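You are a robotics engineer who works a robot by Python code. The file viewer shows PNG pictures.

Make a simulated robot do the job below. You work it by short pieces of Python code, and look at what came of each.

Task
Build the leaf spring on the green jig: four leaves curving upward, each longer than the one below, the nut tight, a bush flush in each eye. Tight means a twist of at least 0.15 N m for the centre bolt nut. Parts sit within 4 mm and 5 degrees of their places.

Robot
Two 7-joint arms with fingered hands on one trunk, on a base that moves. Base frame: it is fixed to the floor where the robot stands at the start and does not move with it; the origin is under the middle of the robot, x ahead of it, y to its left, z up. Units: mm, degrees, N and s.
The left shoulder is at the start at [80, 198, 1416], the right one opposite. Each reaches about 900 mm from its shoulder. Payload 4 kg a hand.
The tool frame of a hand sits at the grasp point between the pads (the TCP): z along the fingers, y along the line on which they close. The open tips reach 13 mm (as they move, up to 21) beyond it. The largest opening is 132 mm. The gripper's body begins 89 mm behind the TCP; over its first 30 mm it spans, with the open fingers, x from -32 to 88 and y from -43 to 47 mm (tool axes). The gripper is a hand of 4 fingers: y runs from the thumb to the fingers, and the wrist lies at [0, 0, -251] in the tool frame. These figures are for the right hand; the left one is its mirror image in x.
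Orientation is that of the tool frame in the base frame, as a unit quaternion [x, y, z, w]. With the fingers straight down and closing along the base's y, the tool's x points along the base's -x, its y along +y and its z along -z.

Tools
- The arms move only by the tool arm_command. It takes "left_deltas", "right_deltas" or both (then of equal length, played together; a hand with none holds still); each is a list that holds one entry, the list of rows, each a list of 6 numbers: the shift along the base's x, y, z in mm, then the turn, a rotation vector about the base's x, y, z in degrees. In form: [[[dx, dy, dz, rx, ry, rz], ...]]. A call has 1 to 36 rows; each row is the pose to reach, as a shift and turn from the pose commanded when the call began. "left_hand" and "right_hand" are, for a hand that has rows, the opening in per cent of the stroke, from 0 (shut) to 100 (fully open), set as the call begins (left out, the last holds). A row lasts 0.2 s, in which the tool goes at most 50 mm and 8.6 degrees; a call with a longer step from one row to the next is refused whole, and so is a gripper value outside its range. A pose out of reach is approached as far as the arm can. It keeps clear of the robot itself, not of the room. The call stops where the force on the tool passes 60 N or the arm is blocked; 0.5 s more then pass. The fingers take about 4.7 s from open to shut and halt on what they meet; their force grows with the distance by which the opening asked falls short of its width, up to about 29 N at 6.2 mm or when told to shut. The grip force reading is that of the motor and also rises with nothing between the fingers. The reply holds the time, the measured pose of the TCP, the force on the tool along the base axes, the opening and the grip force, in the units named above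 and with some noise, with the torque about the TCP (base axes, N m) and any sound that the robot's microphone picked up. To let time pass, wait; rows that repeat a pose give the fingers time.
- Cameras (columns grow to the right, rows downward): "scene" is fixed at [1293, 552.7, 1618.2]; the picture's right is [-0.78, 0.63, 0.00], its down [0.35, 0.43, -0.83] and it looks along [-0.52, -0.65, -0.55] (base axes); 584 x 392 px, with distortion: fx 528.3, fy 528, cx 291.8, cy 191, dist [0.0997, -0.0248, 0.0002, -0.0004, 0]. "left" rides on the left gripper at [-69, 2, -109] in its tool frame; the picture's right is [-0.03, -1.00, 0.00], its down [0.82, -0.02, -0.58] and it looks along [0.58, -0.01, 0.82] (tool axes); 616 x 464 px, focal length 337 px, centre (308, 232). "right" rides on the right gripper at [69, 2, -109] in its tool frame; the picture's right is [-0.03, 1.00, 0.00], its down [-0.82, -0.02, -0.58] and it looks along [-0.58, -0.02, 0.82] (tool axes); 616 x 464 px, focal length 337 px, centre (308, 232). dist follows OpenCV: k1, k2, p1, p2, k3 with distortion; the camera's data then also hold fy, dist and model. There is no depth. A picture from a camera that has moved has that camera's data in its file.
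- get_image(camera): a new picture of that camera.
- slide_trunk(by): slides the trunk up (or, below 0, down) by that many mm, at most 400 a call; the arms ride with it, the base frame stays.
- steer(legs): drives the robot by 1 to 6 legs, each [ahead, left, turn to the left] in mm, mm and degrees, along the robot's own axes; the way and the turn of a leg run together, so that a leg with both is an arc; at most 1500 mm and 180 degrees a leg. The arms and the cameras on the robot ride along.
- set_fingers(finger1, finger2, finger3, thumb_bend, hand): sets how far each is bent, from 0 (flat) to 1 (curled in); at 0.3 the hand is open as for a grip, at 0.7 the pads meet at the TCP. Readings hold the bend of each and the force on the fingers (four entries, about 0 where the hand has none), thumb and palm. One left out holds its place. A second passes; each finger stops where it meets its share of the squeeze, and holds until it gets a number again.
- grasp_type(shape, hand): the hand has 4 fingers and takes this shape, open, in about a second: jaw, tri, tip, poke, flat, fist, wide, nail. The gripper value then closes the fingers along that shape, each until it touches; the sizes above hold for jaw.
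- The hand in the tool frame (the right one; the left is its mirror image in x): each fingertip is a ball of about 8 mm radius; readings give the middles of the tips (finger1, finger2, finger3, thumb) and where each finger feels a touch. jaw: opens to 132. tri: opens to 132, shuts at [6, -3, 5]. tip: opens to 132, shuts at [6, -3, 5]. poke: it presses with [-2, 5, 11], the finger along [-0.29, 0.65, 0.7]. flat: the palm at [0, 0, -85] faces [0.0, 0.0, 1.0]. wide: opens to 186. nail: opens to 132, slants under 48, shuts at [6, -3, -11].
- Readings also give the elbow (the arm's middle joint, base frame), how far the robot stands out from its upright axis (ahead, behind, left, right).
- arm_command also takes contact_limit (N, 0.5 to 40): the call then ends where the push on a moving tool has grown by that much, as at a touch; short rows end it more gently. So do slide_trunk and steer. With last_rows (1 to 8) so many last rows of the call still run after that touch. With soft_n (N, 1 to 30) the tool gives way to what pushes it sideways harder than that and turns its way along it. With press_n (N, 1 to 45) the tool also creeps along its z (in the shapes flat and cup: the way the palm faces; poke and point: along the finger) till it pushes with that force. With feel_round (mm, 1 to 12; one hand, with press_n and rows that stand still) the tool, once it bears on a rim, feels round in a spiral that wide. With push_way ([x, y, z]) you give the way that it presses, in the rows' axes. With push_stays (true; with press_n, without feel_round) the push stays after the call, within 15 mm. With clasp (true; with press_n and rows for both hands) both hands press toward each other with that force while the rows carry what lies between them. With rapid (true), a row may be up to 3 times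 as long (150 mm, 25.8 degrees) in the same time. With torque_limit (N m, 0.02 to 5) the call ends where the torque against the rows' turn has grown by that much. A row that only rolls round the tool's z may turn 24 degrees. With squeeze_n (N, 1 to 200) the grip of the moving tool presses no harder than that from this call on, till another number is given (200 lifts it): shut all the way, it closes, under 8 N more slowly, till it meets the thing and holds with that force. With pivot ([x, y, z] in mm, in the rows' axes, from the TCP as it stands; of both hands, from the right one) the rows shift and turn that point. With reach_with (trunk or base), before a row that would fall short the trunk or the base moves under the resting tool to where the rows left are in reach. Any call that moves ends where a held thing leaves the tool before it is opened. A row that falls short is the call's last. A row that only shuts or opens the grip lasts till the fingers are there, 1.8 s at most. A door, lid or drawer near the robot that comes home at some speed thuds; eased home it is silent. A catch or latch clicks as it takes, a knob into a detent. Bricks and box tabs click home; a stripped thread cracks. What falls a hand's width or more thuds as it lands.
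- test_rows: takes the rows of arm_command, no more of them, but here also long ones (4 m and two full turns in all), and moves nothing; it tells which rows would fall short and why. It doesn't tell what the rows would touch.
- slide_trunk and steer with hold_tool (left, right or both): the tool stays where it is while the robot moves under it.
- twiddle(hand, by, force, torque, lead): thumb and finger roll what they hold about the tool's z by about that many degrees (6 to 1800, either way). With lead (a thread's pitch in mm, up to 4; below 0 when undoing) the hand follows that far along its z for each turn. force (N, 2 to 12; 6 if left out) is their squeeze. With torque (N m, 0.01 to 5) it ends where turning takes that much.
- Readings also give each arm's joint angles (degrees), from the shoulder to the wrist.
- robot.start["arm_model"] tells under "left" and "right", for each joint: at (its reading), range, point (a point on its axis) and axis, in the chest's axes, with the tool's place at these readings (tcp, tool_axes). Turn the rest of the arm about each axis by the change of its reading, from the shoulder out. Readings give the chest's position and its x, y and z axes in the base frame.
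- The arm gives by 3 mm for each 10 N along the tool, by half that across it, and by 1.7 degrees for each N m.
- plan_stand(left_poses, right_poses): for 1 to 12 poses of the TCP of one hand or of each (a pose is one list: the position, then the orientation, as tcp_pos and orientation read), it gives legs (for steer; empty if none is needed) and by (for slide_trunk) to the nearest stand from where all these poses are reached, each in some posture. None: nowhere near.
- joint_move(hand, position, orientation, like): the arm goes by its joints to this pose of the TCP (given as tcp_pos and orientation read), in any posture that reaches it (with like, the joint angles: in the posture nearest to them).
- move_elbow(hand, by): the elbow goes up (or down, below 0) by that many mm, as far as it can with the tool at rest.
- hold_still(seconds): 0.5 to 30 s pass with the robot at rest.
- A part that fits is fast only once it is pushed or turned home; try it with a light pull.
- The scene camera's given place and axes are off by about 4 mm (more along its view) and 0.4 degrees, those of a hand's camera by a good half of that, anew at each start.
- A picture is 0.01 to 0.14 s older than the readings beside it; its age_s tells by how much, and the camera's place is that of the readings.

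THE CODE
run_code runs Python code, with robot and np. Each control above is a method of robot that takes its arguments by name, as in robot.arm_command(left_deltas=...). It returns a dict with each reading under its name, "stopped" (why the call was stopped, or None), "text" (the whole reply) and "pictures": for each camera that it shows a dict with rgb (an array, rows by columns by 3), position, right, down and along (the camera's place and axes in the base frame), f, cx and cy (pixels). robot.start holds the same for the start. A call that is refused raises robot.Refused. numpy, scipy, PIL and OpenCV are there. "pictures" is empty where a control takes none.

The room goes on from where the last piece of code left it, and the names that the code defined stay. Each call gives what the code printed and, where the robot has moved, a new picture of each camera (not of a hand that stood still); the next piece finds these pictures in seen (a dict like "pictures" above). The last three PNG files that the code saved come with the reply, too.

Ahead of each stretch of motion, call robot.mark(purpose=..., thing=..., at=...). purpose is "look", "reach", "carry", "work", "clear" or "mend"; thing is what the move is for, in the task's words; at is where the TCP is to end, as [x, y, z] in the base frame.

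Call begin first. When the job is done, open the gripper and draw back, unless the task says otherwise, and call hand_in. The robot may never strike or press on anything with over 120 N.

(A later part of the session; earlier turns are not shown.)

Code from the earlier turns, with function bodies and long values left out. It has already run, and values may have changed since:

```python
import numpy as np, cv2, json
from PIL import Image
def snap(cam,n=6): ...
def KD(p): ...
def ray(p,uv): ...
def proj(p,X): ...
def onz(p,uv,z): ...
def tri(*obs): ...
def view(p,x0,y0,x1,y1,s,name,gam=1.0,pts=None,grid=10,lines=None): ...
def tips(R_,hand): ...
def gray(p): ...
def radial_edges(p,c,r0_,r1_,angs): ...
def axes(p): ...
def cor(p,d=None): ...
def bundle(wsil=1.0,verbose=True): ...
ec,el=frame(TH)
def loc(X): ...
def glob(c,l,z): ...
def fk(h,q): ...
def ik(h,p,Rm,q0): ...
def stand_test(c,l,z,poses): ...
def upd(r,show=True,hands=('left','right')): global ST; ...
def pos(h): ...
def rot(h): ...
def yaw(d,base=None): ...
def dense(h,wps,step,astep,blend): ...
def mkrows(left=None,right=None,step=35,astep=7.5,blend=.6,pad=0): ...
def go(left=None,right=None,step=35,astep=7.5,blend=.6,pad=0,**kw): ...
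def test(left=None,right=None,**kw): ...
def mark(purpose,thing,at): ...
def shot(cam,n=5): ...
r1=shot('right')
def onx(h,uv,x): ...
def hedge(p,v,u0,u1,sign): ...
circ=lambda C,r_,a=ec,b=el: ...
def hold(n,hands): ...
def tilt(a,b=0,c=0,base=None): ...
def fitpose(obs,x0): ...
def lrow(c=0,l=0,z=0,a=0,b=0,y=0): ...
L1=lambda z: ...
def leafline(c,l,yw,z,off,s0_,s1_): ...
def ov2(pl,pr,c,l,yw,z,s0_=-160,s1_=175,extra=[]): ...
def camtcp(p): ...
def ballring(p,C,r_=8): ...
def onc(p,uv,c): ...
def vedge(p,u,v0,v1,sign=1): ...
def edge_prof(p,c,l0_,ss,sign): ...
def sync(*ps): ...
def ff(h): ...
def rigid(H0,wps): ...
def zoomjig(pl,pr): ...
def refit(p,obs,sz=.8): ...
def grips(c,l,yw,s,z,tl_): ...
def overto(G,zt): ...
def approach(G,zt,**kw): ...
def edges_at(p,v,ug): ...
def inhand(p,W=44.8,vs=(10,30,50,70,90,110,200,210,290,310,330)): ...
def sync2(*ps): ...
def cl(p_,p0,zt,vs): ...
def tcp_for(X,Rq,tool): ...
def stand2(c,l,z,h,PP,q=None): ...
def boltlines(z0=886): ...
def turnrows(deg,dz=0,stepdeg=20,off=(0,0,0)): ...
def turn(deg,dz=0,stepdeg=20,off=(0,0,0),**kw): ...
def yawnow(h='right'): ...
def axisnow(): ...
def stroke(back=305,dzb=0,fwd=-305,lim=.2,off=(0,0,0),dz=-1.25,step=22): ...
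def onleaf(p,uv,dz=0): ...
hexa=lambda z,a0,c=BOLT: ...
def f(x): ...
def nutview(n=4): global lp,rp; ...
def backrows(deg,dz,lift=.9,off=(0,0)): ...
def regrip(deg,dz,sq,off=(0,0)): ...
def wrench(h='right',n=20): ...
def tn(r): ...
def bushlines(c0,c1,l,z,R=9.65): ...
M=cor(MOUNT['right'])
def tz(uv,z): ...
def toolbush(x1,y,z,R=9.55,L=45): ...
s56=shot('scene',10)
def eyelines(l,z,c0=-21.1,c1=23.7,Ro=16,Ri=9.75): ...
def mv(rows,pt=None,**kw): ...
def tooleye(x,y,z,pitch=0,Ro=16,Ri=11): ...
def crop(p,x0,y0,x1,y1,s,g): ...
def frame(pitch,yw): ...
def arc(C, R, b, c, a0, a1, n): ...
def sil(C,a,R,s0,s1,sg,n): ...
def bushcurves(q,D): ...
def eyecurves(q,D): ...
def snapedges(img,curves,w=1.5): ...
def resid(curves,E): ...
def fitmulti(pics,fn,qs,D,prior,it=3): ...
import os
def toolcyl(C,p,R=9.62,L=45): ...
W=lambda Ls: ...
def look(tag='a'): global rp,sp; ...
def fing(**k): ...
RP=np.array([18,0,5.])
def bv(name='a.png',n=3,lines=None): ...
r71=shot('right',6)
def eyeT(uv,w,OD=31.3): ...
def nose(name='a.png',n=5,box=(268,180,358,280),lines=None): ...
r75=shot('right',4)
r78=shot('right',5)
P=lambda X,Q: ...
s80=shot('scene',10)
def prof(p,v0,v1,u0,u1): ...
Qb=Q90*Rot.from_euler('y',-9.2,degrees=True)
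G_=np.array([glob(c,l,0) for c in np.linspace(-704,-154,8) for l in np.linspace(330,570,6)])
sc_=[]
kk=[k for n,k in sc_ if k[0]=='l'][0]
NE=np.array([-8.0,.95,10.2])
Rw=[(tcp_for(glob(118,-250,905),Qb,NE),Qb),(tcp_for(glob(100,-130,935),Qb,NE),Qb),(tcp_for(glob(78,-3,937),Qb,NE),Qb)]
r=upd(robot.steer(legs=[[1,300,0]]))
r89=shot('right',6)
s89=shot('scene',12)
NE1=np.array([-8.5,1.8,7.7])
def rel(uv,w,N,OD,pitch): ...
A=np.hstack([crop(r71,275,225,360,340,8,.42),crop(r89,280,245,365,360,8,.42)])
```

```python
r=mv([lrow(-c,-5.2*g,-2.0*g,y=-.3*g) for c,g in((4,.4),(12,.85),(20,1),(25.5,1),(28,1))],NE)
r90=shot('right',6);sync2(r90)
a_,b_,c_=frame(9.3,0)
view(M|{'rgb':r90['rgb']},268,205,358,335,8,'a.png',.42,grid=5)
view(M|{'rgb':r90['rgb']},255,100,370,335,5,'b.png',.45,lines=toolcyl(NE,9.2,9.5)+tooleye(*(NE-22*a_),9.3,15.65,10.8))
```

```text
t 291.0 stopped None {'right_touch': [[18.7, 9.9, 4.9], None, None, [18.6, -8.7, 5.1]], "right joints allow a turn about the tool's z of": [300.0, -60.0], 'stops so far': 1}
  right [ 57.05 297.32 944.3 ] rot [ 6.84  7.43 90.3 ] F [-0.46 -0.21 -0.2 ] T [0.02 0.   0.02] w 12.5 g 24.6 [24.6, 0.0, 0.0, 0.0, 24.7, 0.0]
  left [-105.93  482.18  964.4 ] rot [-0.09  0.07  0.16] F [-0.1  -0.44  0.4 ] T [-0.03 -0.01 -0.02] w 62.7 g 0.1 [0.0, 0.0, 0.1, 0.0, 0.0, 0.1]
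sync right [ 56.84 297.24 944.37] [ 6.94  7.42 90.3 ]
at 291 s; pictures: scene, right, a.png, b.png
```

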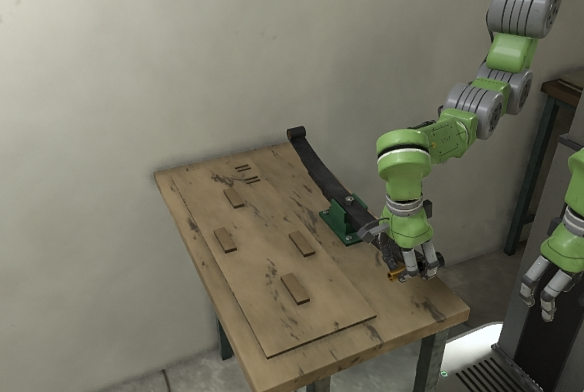

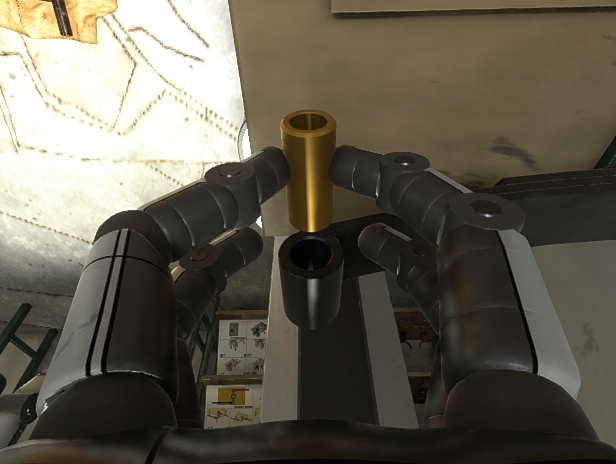

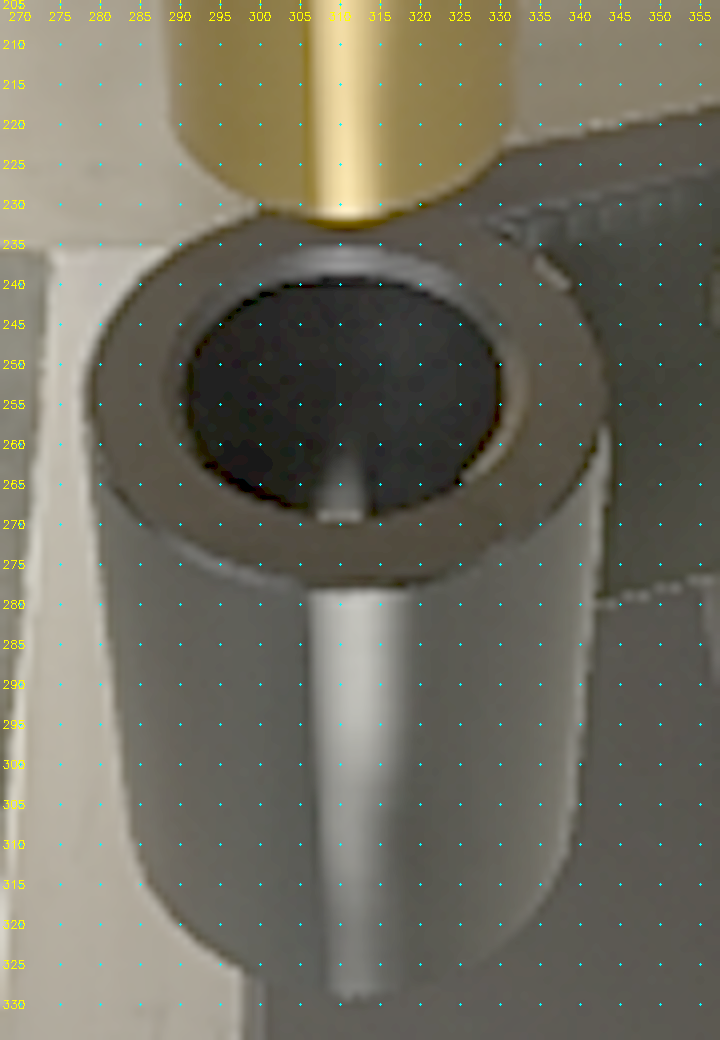

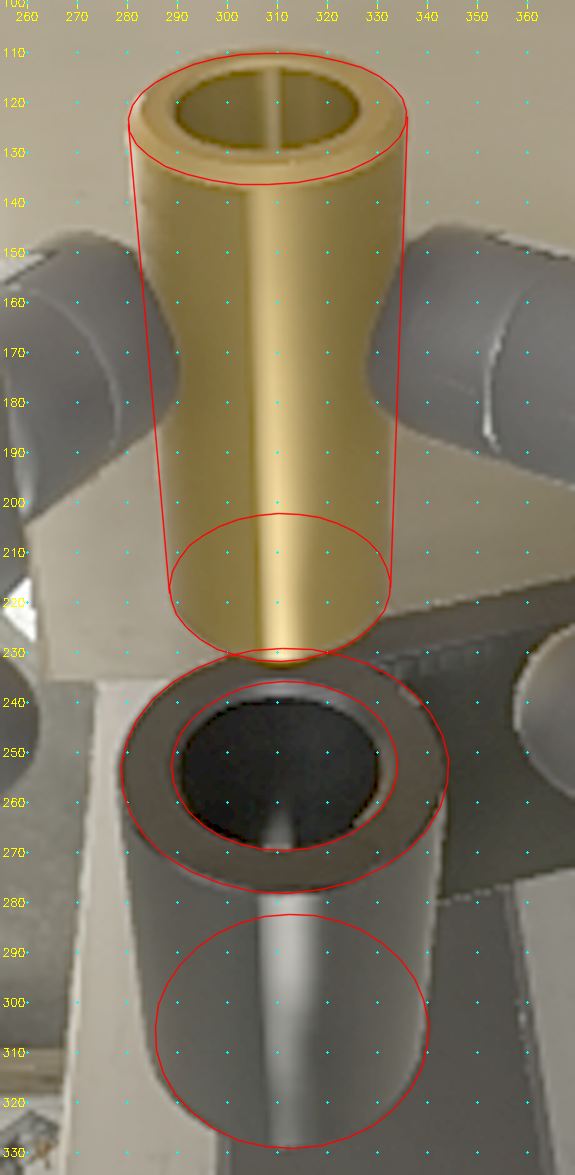

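```python
r=mv([lrow(-c,.35*g,0) for c,g in((3,.6),(8,1),(13,1),(16.5,1),(18.5,1))],NE,contact_limit=3)
r91=nose();view(M|{'rgb':r91['rgb']},268,180,358,315,8,'b.png',.45,lines=toolcyl(NE,9.2,9.5)+tooleye(*(NE-3.5*a_),9.3,15.65,10.8))
```

```text
t 292.4 stopped None {'right_touch': [[18.2, 10.0, 5.3], None, None, [18.6, -8.9, 5.3]], "right joints allow a turn about the tool's z of": [300.0, -60.0], 'stops so far': 1}
  right [ 36.87 297.44 944.6 ] rot [ 6.93  7.54 90.28] F [-0.46 -0.21 -0.8 ] T [0.02 0.01 0.03] w 12.5 g 24.3 [24.8, 0.0, 0.1, 0.0, 24.7, 0.0]
  left [-105.93  482.18  964.5 ] rot [-0.09  0.07  0.16] F [0.1  0.44 0.1 ] T [-0.    0.01  0.  ] w 62.7 g 0.1 [0.0, 0.1, 0.0, 0.0, 0.0, 0.0]
at 292 s; pictures: scene, right, a.png, b.png
```

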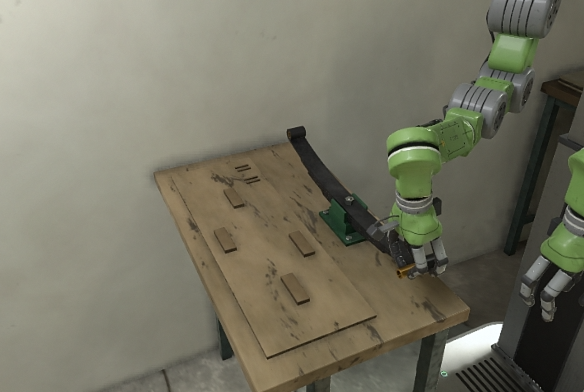

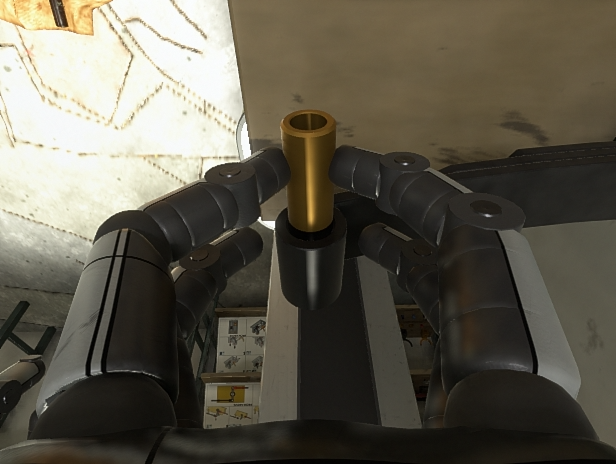

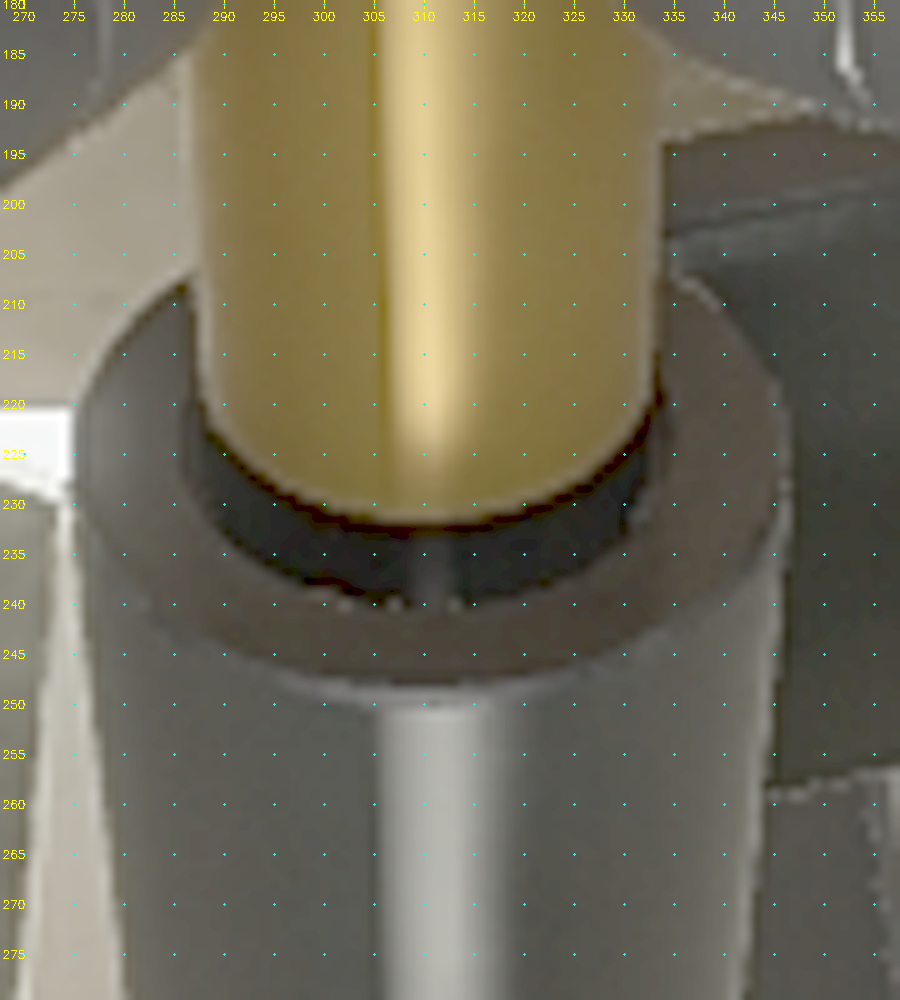

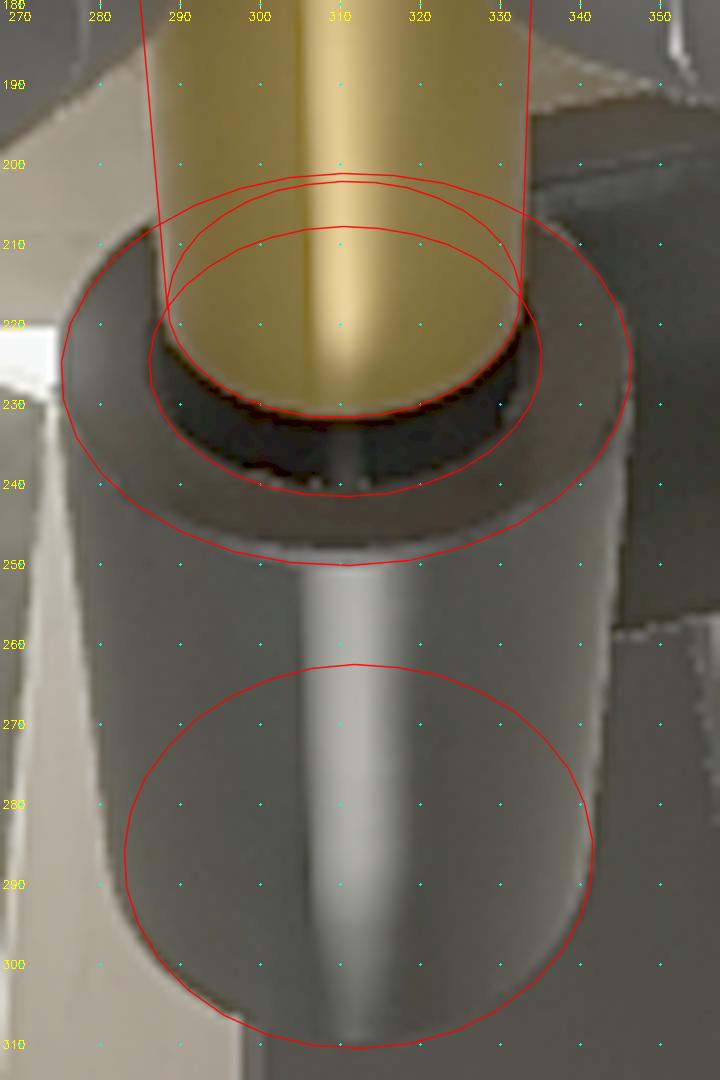

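```python
rows=[lrow(-c,0,0) for c in(.7,1.5,2.3,3.1,4,5,6.5,8.5,11.5,14.5,17.5,19.5)]
r=mv(rows,NE,contact_limit=2.5)
r92=nose(box=(268,150,358,260));view(M|{'rgb':r92['rgb']},255,100,370,320,5,'b.png',.45,lines=toolcyl(NE,9.2,9.5)+tooleye(*(NE+16*a_),9.3,15.65,10.8))
```

```text
t 295.3 stopped None {'right_touch': [[19.8, 10.0, 4.8], None, None, [19.0, -8.6, 4.8]], "right joints allow a turn about the tool's z of": [300.0, -60.0], 'stops so far': 1}
  right [ 18.19 296.9  944.5 ] rot [ 7.1   7.55 90.16] F [ 0.63 -0.06  0.  ] T [-0.    0.01  0.03] w 12.5 g 24.6 [25.0, 0.0, 0.1, 0.1, 25.0, 0.1]
  left [-105.83  482.2   964.4 ] rot [-0.09  0.07  0.16] F [-0.44 -0.31 -0.1 ] T [-0.   -0.03  0.05] w 62.7 g 0.0 [0.0, 0.1, 0.1, 0.0, 0.0, 0.0]
at 295 s; pictures: scene, right, a.png, b.png
```

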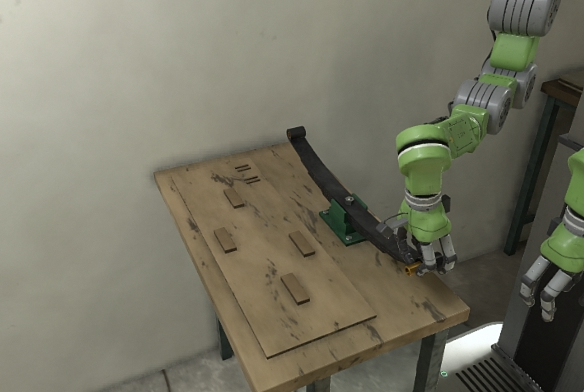

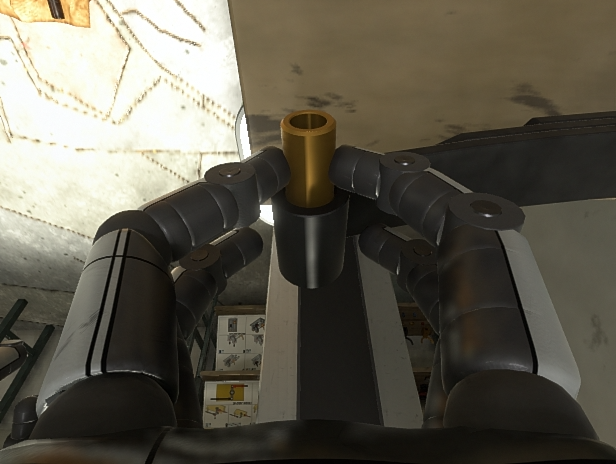

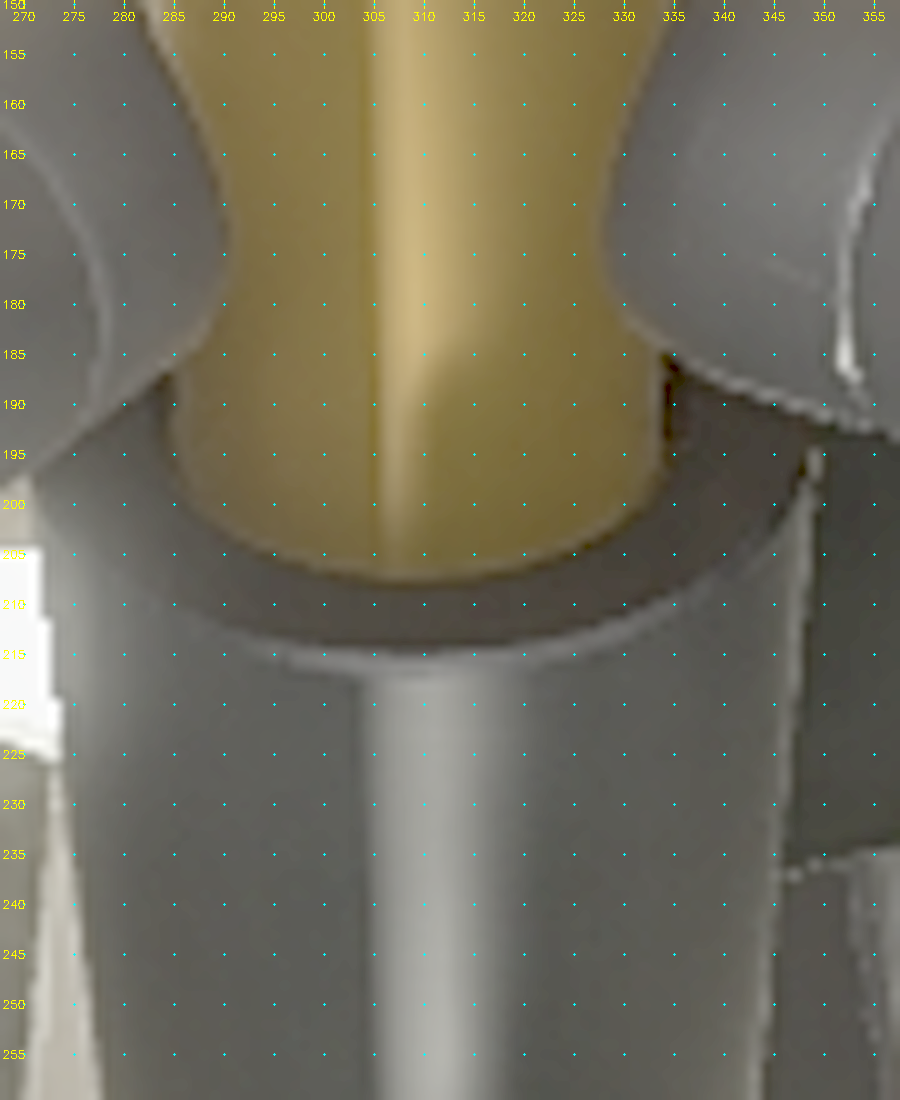

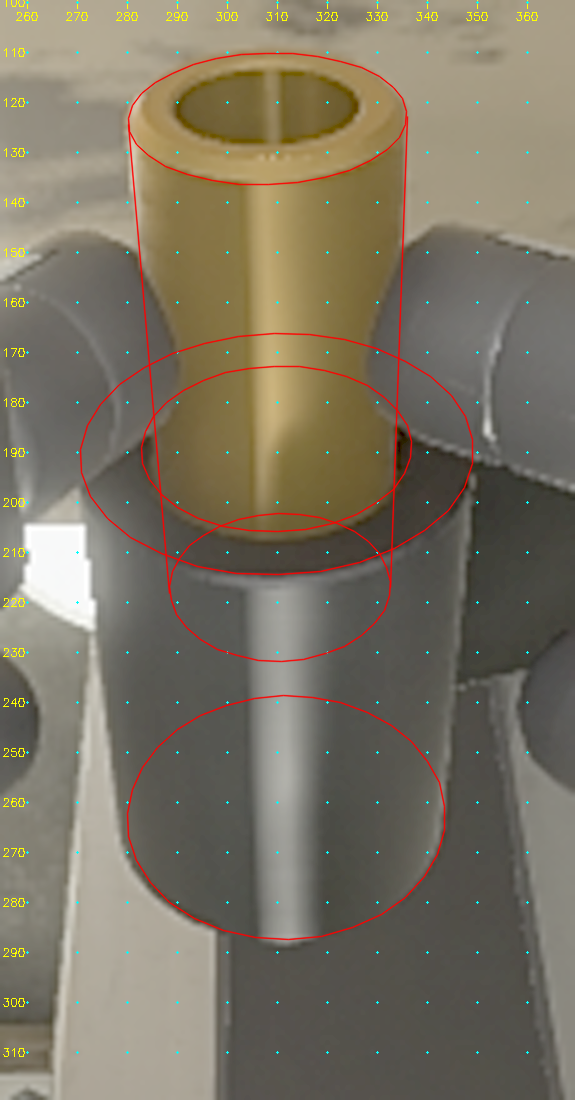

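```python
mark('work','bush',pos('right')-4*ec)
r=fing(finger1=.62,thumb_bend=.625)
r93=bv('a.png',2)
r=mv([lrow(c,-.8*g,-.5*g) for c,g in((4,.2),(14,.6),(25,1),(30,1))])
assert not r['stopped']
r=fing(finger1=.703,thumb_bend=.703)
r94=shot('right',4)
A=np.hstack([crop(p,255,130,365,330,5,.45) for p in(r75,r94)]);Image.fromarray(A).save('b.png');os.remove('t.png')
```

```text
296.6 F [ 0.01 -0.42  0.06] [0.0, 0.0, 0.0, 0.0, 0.0, 0.0] [[17.6, 20.8, 3.8], [-17.7, 39.0, 4.8], [-18.1, -39.3, 5.2], [18.1, -21.7, 5.1]] None [0.62, 0.51, 0.51, 0.62] [ 17.95 297.05 944.8 ]
t 297.7 stopped None {"right joints allow a turn about the tool's z of": [300.0, -60.0], 'stops so far': 1}
  right [ 45.69 296.67 945.6 ] rot [ 7.18  7.66 90.27] F [-0.36  0.63  0.1 ] T [-0.03  0.03 -0.01] w 27.0 g 0.0 [0.0, 0.1, 0.0, 0.0, 0.0, 0.0]
  left [-106.02  482.16  964.5 ] rot [-0.09  0.07  0.16] F [ 0.02 -0.1  -0.2 ] T [ 0.01 -0.01  0.02] w 62.7 g 0.1 [0.0, 0.0, 0.0, 0.0, 0.1, 0.0]
298.6 F [-0.15 -0.03  0.09] [0.0, 0.0, 0.0, 0.0, 0.1, 0.0] [[18.4, 8.4, 4.8], [-17.7, 39.0, 4.8], [-18.1, -39.3, 5.2], [19.3, -8.2, 5.4]] None [0.7, 0.51, 0.51, 0.7] [ 45.38 296.69 945.5 ]
at 299 s; pictures: scene, right, a.png, b.png
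```

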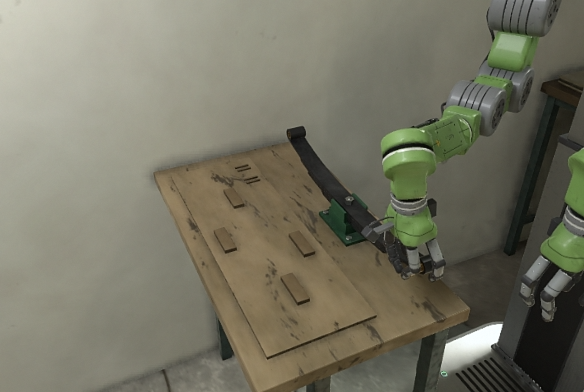

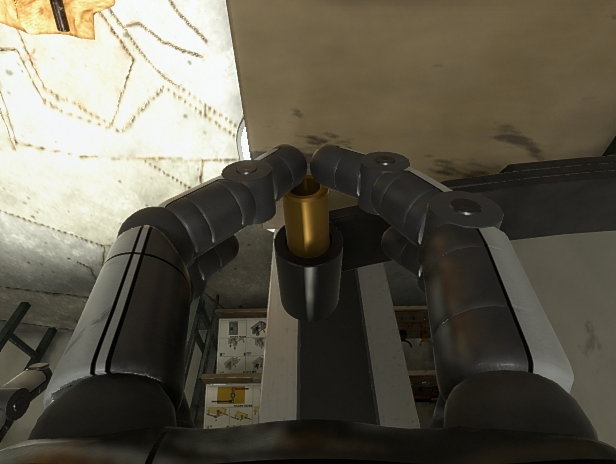

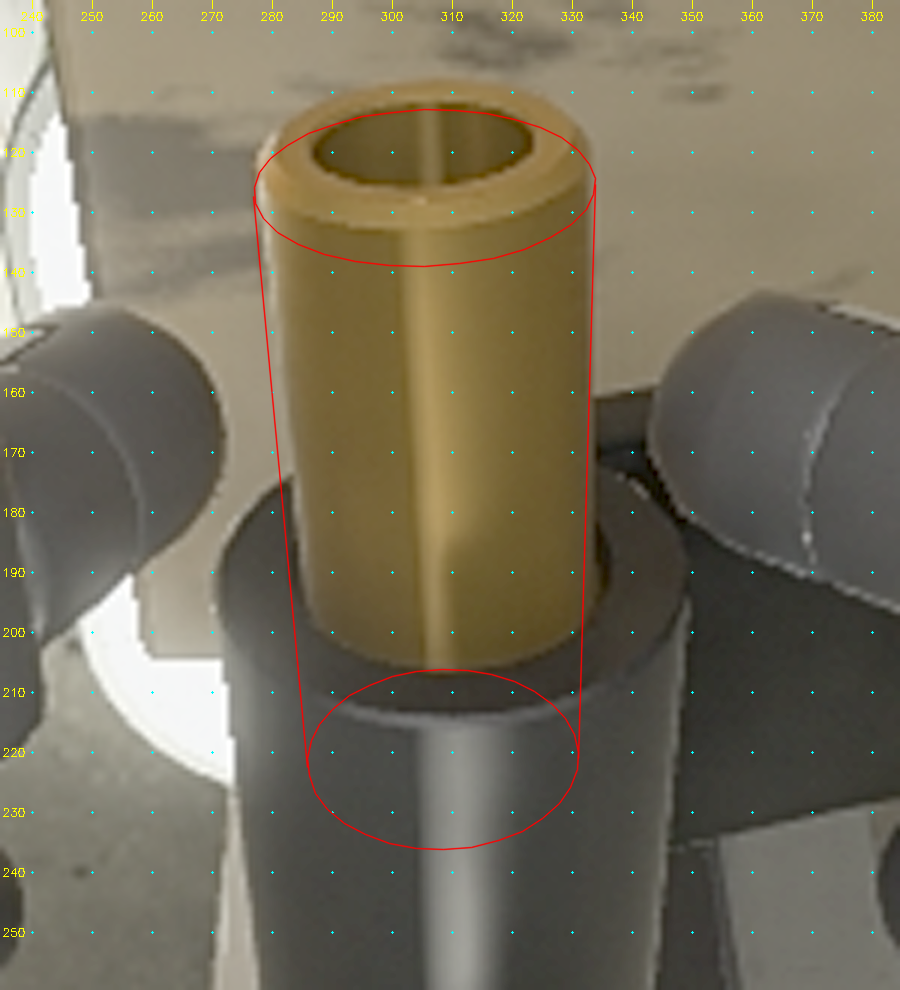

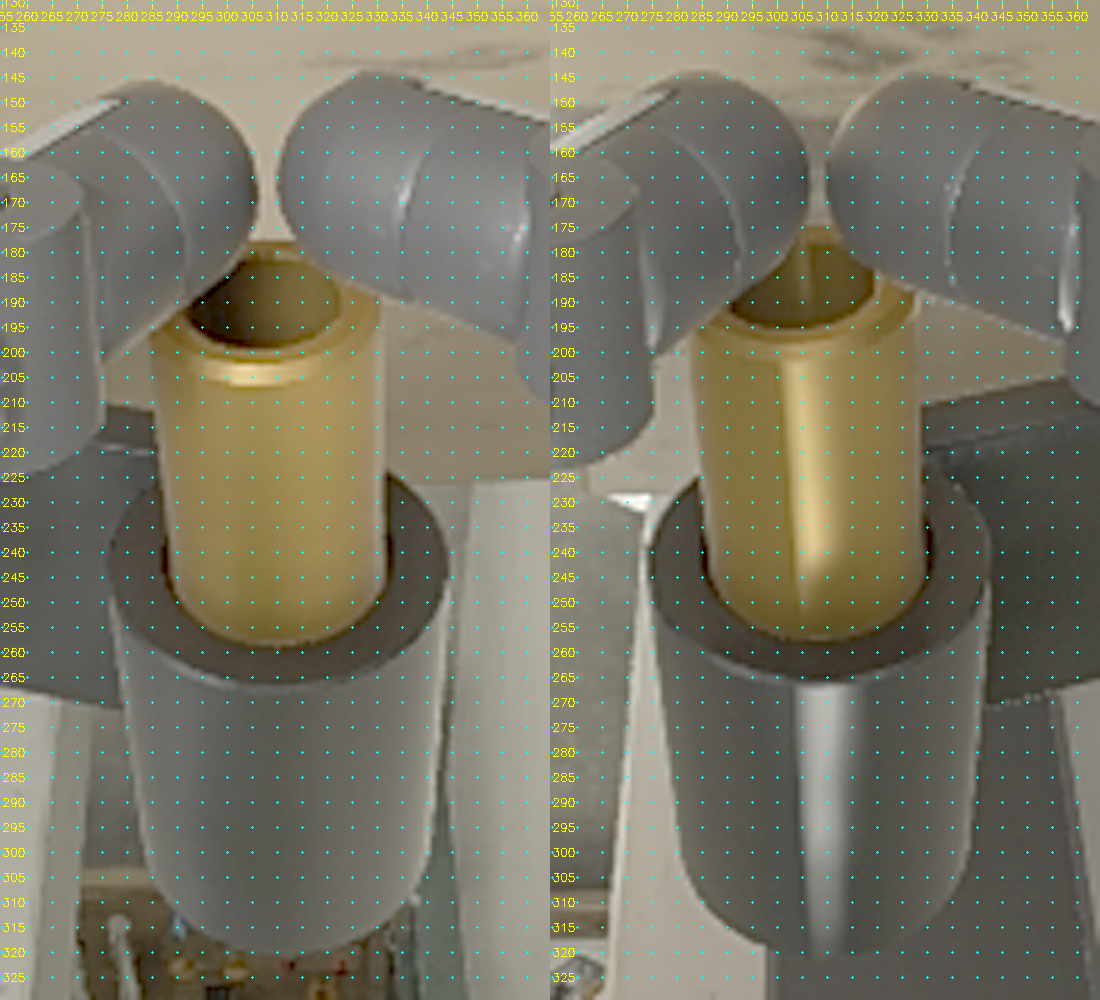

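```python
d=rel((308.4,240.6),68.3,RP,31.3,9.4);print(d,rel((310.2,241.2),68.3,RP,31.3,10.3))
dz=float(np.clip(d[2],-1.5,1.5))
rows=[lrow(-c,.7*min(1,c/5),dz*min(1,c/20)) for c in(2,5,9.5,14,18.5,22.5,26,28.5,30.3,31.7,32.8,33.8,34.7,35.5,36.3,37,37.7,38.4)]
r=mv(rows,contact_limit=4.5)
r95=shot('right',5)
A=np.hstack([crop(p,270,150,348,220,10,.45) for p in(r78,r95)]);Image.fromarray(A).save('a.png');os.remove('t.png')
```

```text
[-39.88   0.29  -0.16] [-40.09  -0.53   0.67]
t 302.8 stopped stopped in row 18 (right hand): the force on the tool changed by as much as was asked; the commanded pose now lies on the row's line, as far along as the tool got {'right_touch': [[13.6, 10.2, 6.6], None, None, [12.6, -7.2, 5.0]], "right joints allow a turn about the tool's z of": [300.0, -60.0], 'stops so far': 1, 'stopped in row 18 (right hand)': "the force on the tool changed by as much as was asked; the commanded pose now lies on the row's line, as far along as the tool got"}
  right [ 12.6  295.77 944.6 ] rot [ 6.85  7.44 90.28] F [ 1.72  0.1  -0.3 ] T [-0.01 -0.02 -0.01] w 0.0 g 1.2 [1.6, 0.0, 0.1, 0.1, 0.6, 0.1]
  left [-105.9   482.08  964.4 ] rot [-0.09  0.07  0.16] F [-0.53  0.08  0.  ] T [0.02 0.   0.02] w 62.7 g 0.0 [0.1, 0.0, 0.1, 0.0, 0.1, 0.0]
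at 303 s; pictures: scene, right, a.png
```

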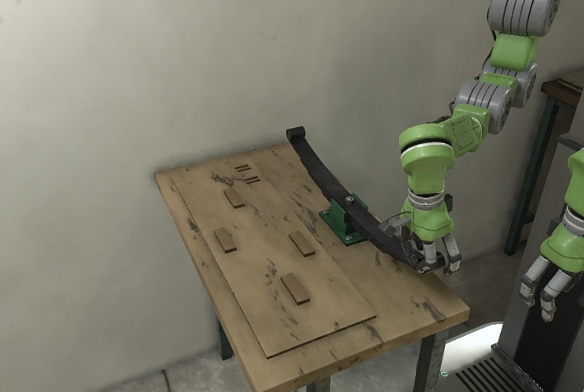

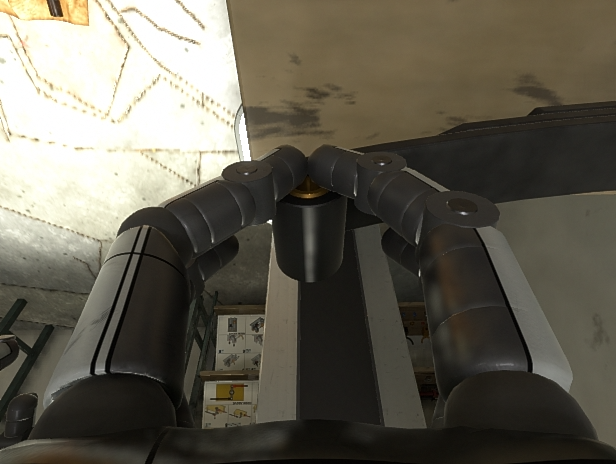

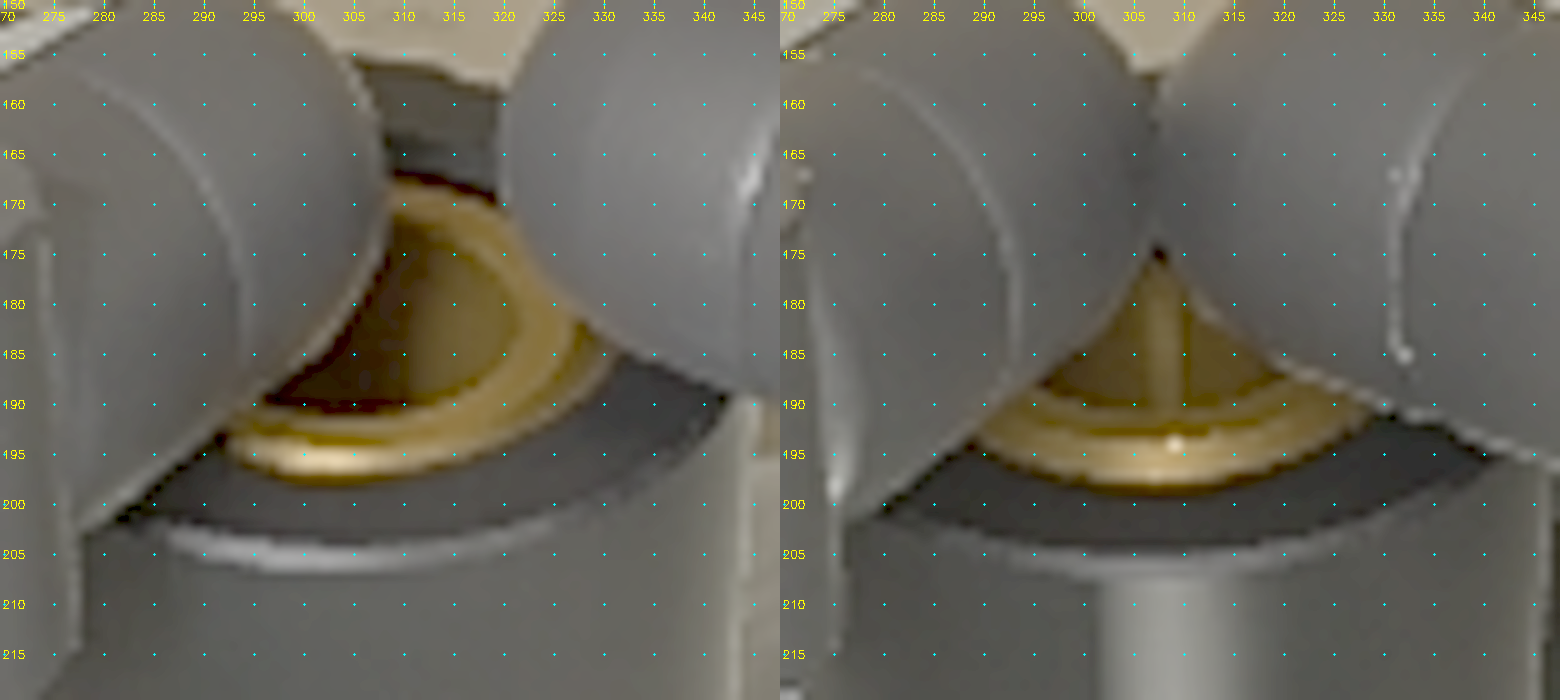

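```python
r=mv([lrow(-c) for c in(.7,1.4,2.0,2.0)],contact_limit=7)
r96=shot('right',5)
A=np.hstack([crop(p,270,150,348,220,10,.45) for p in(r78,r96)]);Image.fromarray(A).save('a.png');os.remove('t.png')
```

```text
t 304.4 stopped stopped in row 4 (right hand): the held thing left the tool; the commanded pose is now the measured one {'right_touch': [[11.6, 11.5, 5.7], None, None, [11.9, -9.9, 6.7]], "right joints allow a turn about the tool's z of": [300.0, -60.0], 'stops so far': 1, 'stopped in row 4 (right hand)': 'the held thing left the tool; the commanded pose is now the measured one'}
  right [ 11.54 296.75 943.7 ] rot [ 6.84  7.43 90.41] F [ 2.04  0.49 -0.7 ] T [-0.01 -0.02  0.04] w 2.0 g 1.2 [1.8, 0.1, 0.0, 0.0, 0.9, 0.0]
  left [-106.05  482.25  964.5 ] rot [-0.09  0.07  0.16] F [ 0.89 -0.3  -0.6 ] T [0.01 0.02 0.  ] w 62.7 g 0.0 [0.0, 0.0, 0.0, 0.0, 0.0, 0.0]
at 304 s; pictures: scene, a.png
```

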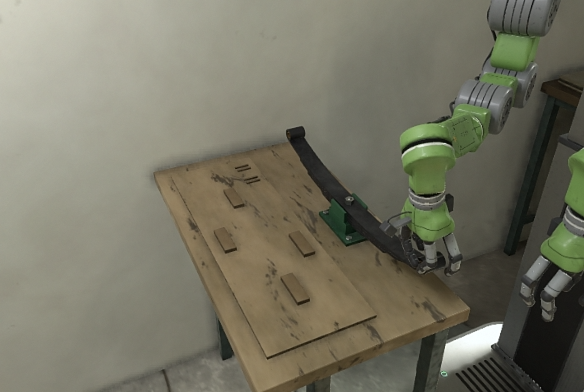

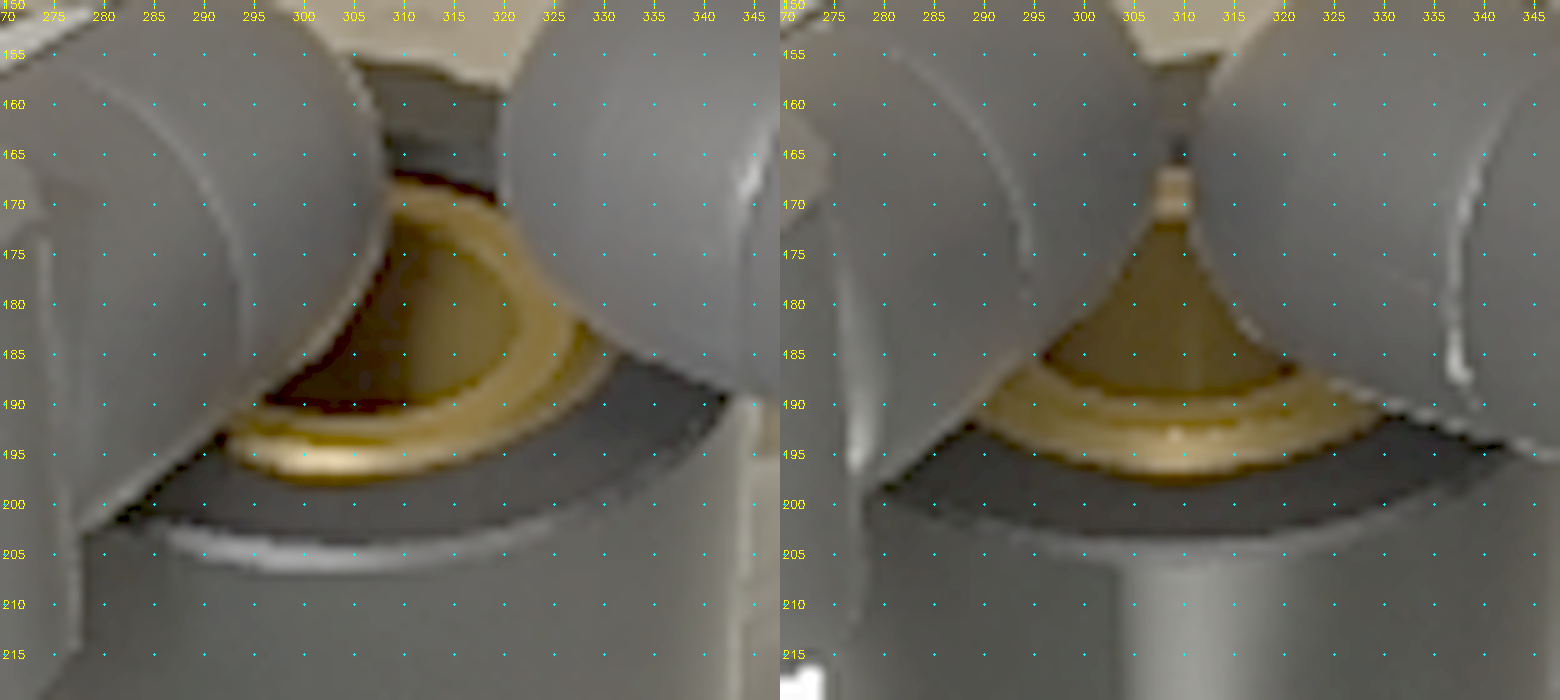

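```python
mark('clear','bush',pos('right')+95*ec+[0,0,20])
rows=[lrow(c,0,z) for c,z in((5,0),(18,0),(38,1),(60,6),(80,13),(92,18),(95,20))]
t=robot.test_rows(right_deltas=[rows])['text'];print(t[:100]);assert t.startswith('every')
r=mv(rows,right_hand=50)
r97=shot('right',6);s97=shot('scene',16);l97=shot('left',5)
view(M|{'rgb':r97['rgb']},265,230,355,350,8,'a.png',.45,grid=5)
view(cor(s97),270,110,470,290,6,'b.png',.55,lines=eyelines(296.5,935.5,-21.2,23.8,15.65,11)[::2]+eyelines(-295,935.5,-21.2,23.8,15.65,11)[::2])
view(cor(s97),270,110,470,290,6,'c.png',.55,grid=0)
```

```text
every row is in reach
right fingertips at the last pose, as now bent (base frame): [[732.0, 73.0, 95
t 306.3 stopped None {"right joints allow a turn about the tool's z of": [310.0, -60.0], 'stops so far': 1}
  right [105.95 297.04 964.  ] rot [ 6.93  7.54 90.28] F [0.13 0.75 0.3 ] T [-0.01 -0.01  0.  ] w 73.5 g 0.0 [0.0, 0.0, 0.1, 0.0, 0.0, 0.0]
  left [-106.15  482.23  964.5 ] rot [-0.09  0.07  0.16] F [ 0.52 -0.9  -0.3 ] T [ 0.03 -0.02  0.02] w 62.7 g 0.0 [0.1, 0.0, 0.1, 0.1, 0.1, 0.0]
at 306 s; pictures: scene, right, a.png, b.png, c.png
```

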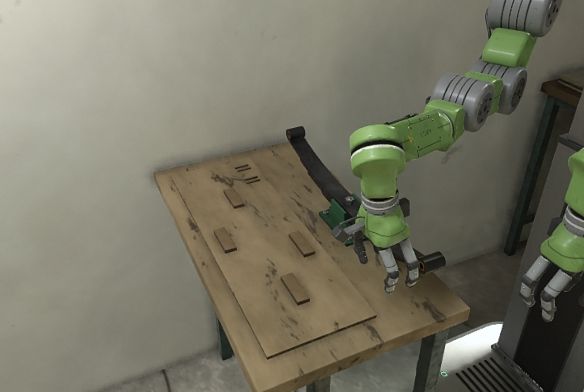

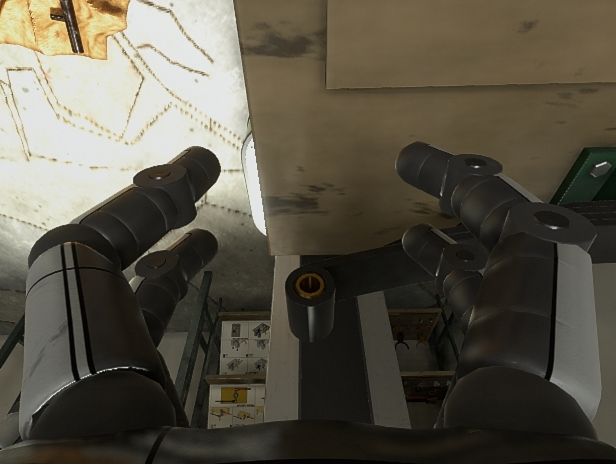

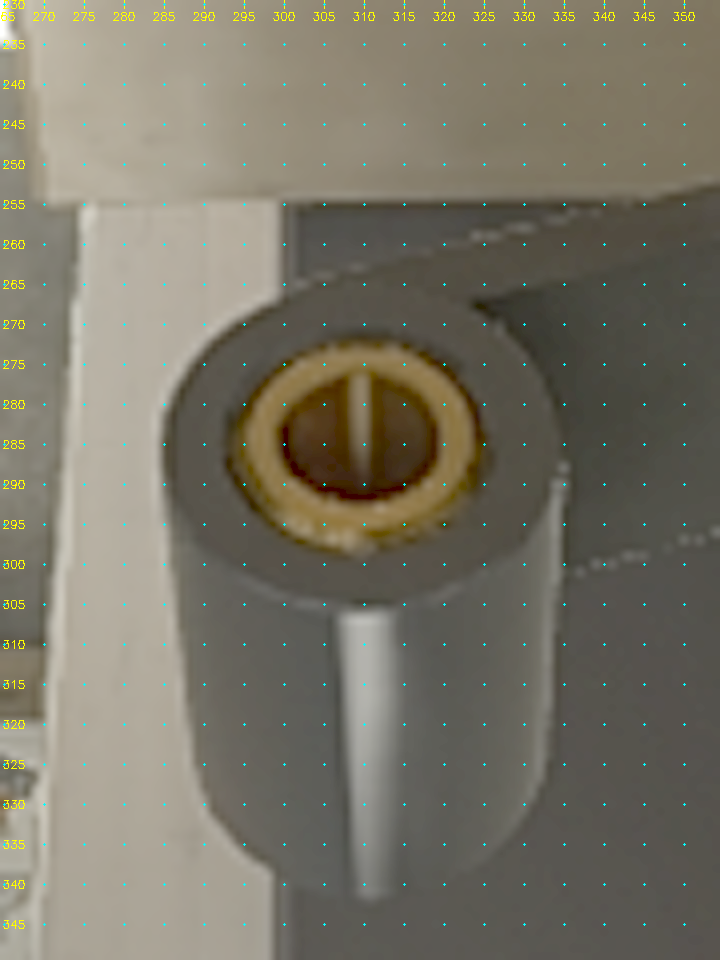

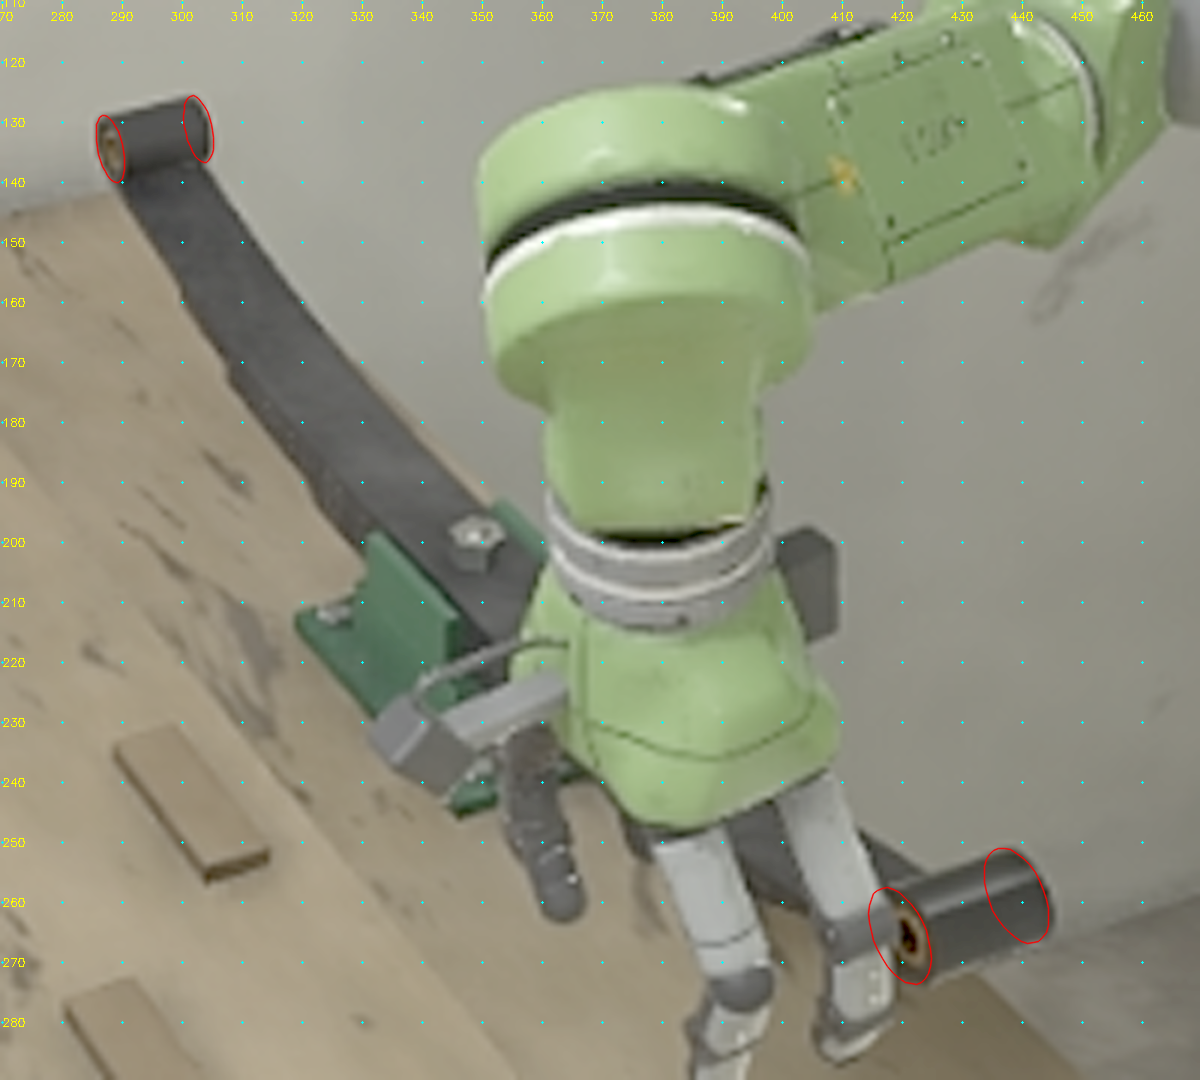

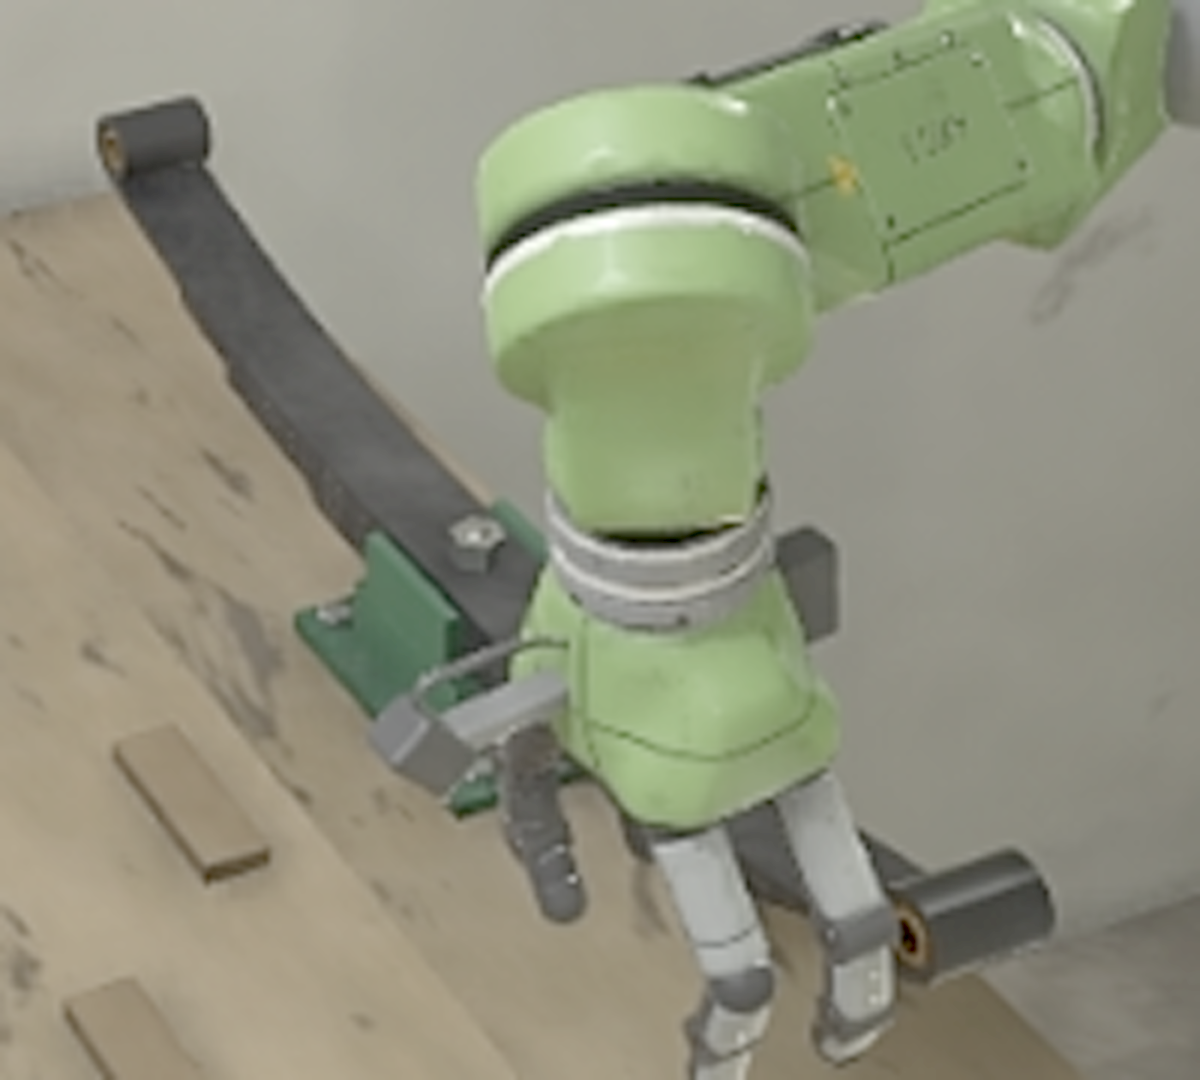

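```python
mark('clear','leaf spring',pos('right')+[0,0,90])
r=upd(robot.slide_trunk(by=90))
s98=shot('scene',16);l98=shot('left',5);r98=shot('right',4)
def sc2(p,box,s):
    view(cor(p),*box,s,'t.png',.55,grid=0);return np.array(Image.open('t.png'))
A=np.vstack([np.hstack([sc2(p,b,16) for p in(s56,s80,s98)]) for b in((335,188,365,212),(281,121,311,145))]);os.remove('t.png');Image.fromarray(A).save('a.png')
view(cor(l98),280,280,500,464,5,'b.png',.5,grid=0)
view(cor(r98),240,140,616,330,4,'c.png',.45,grid=0)
```

```text
t 308.1 stopped None {'stops so far': 1}
  left [-106.64  481.29 1053.1 ] rot [-0.25  0.05  0.16] F [-0.45  0.61 -0.8 ] T [0.03 0.02 0.01] w 62.7 g 0.1 [0.0, 0.1, 0.1, 0.1, 0.1, 0.0]
  right [ 106.36  297.45 1052.9 ] rot [ 7.02  7.45 90.16] F [-0.77  0.23  0.5 ] T [-0.04  0.   -0.01] w 66.4 g 0.0 [0.0, 0.1, 0.1, 0.1, 0.0, 0.1]
at 308 s; pictures: scene, right, left, a.png, b.png, c.png
```

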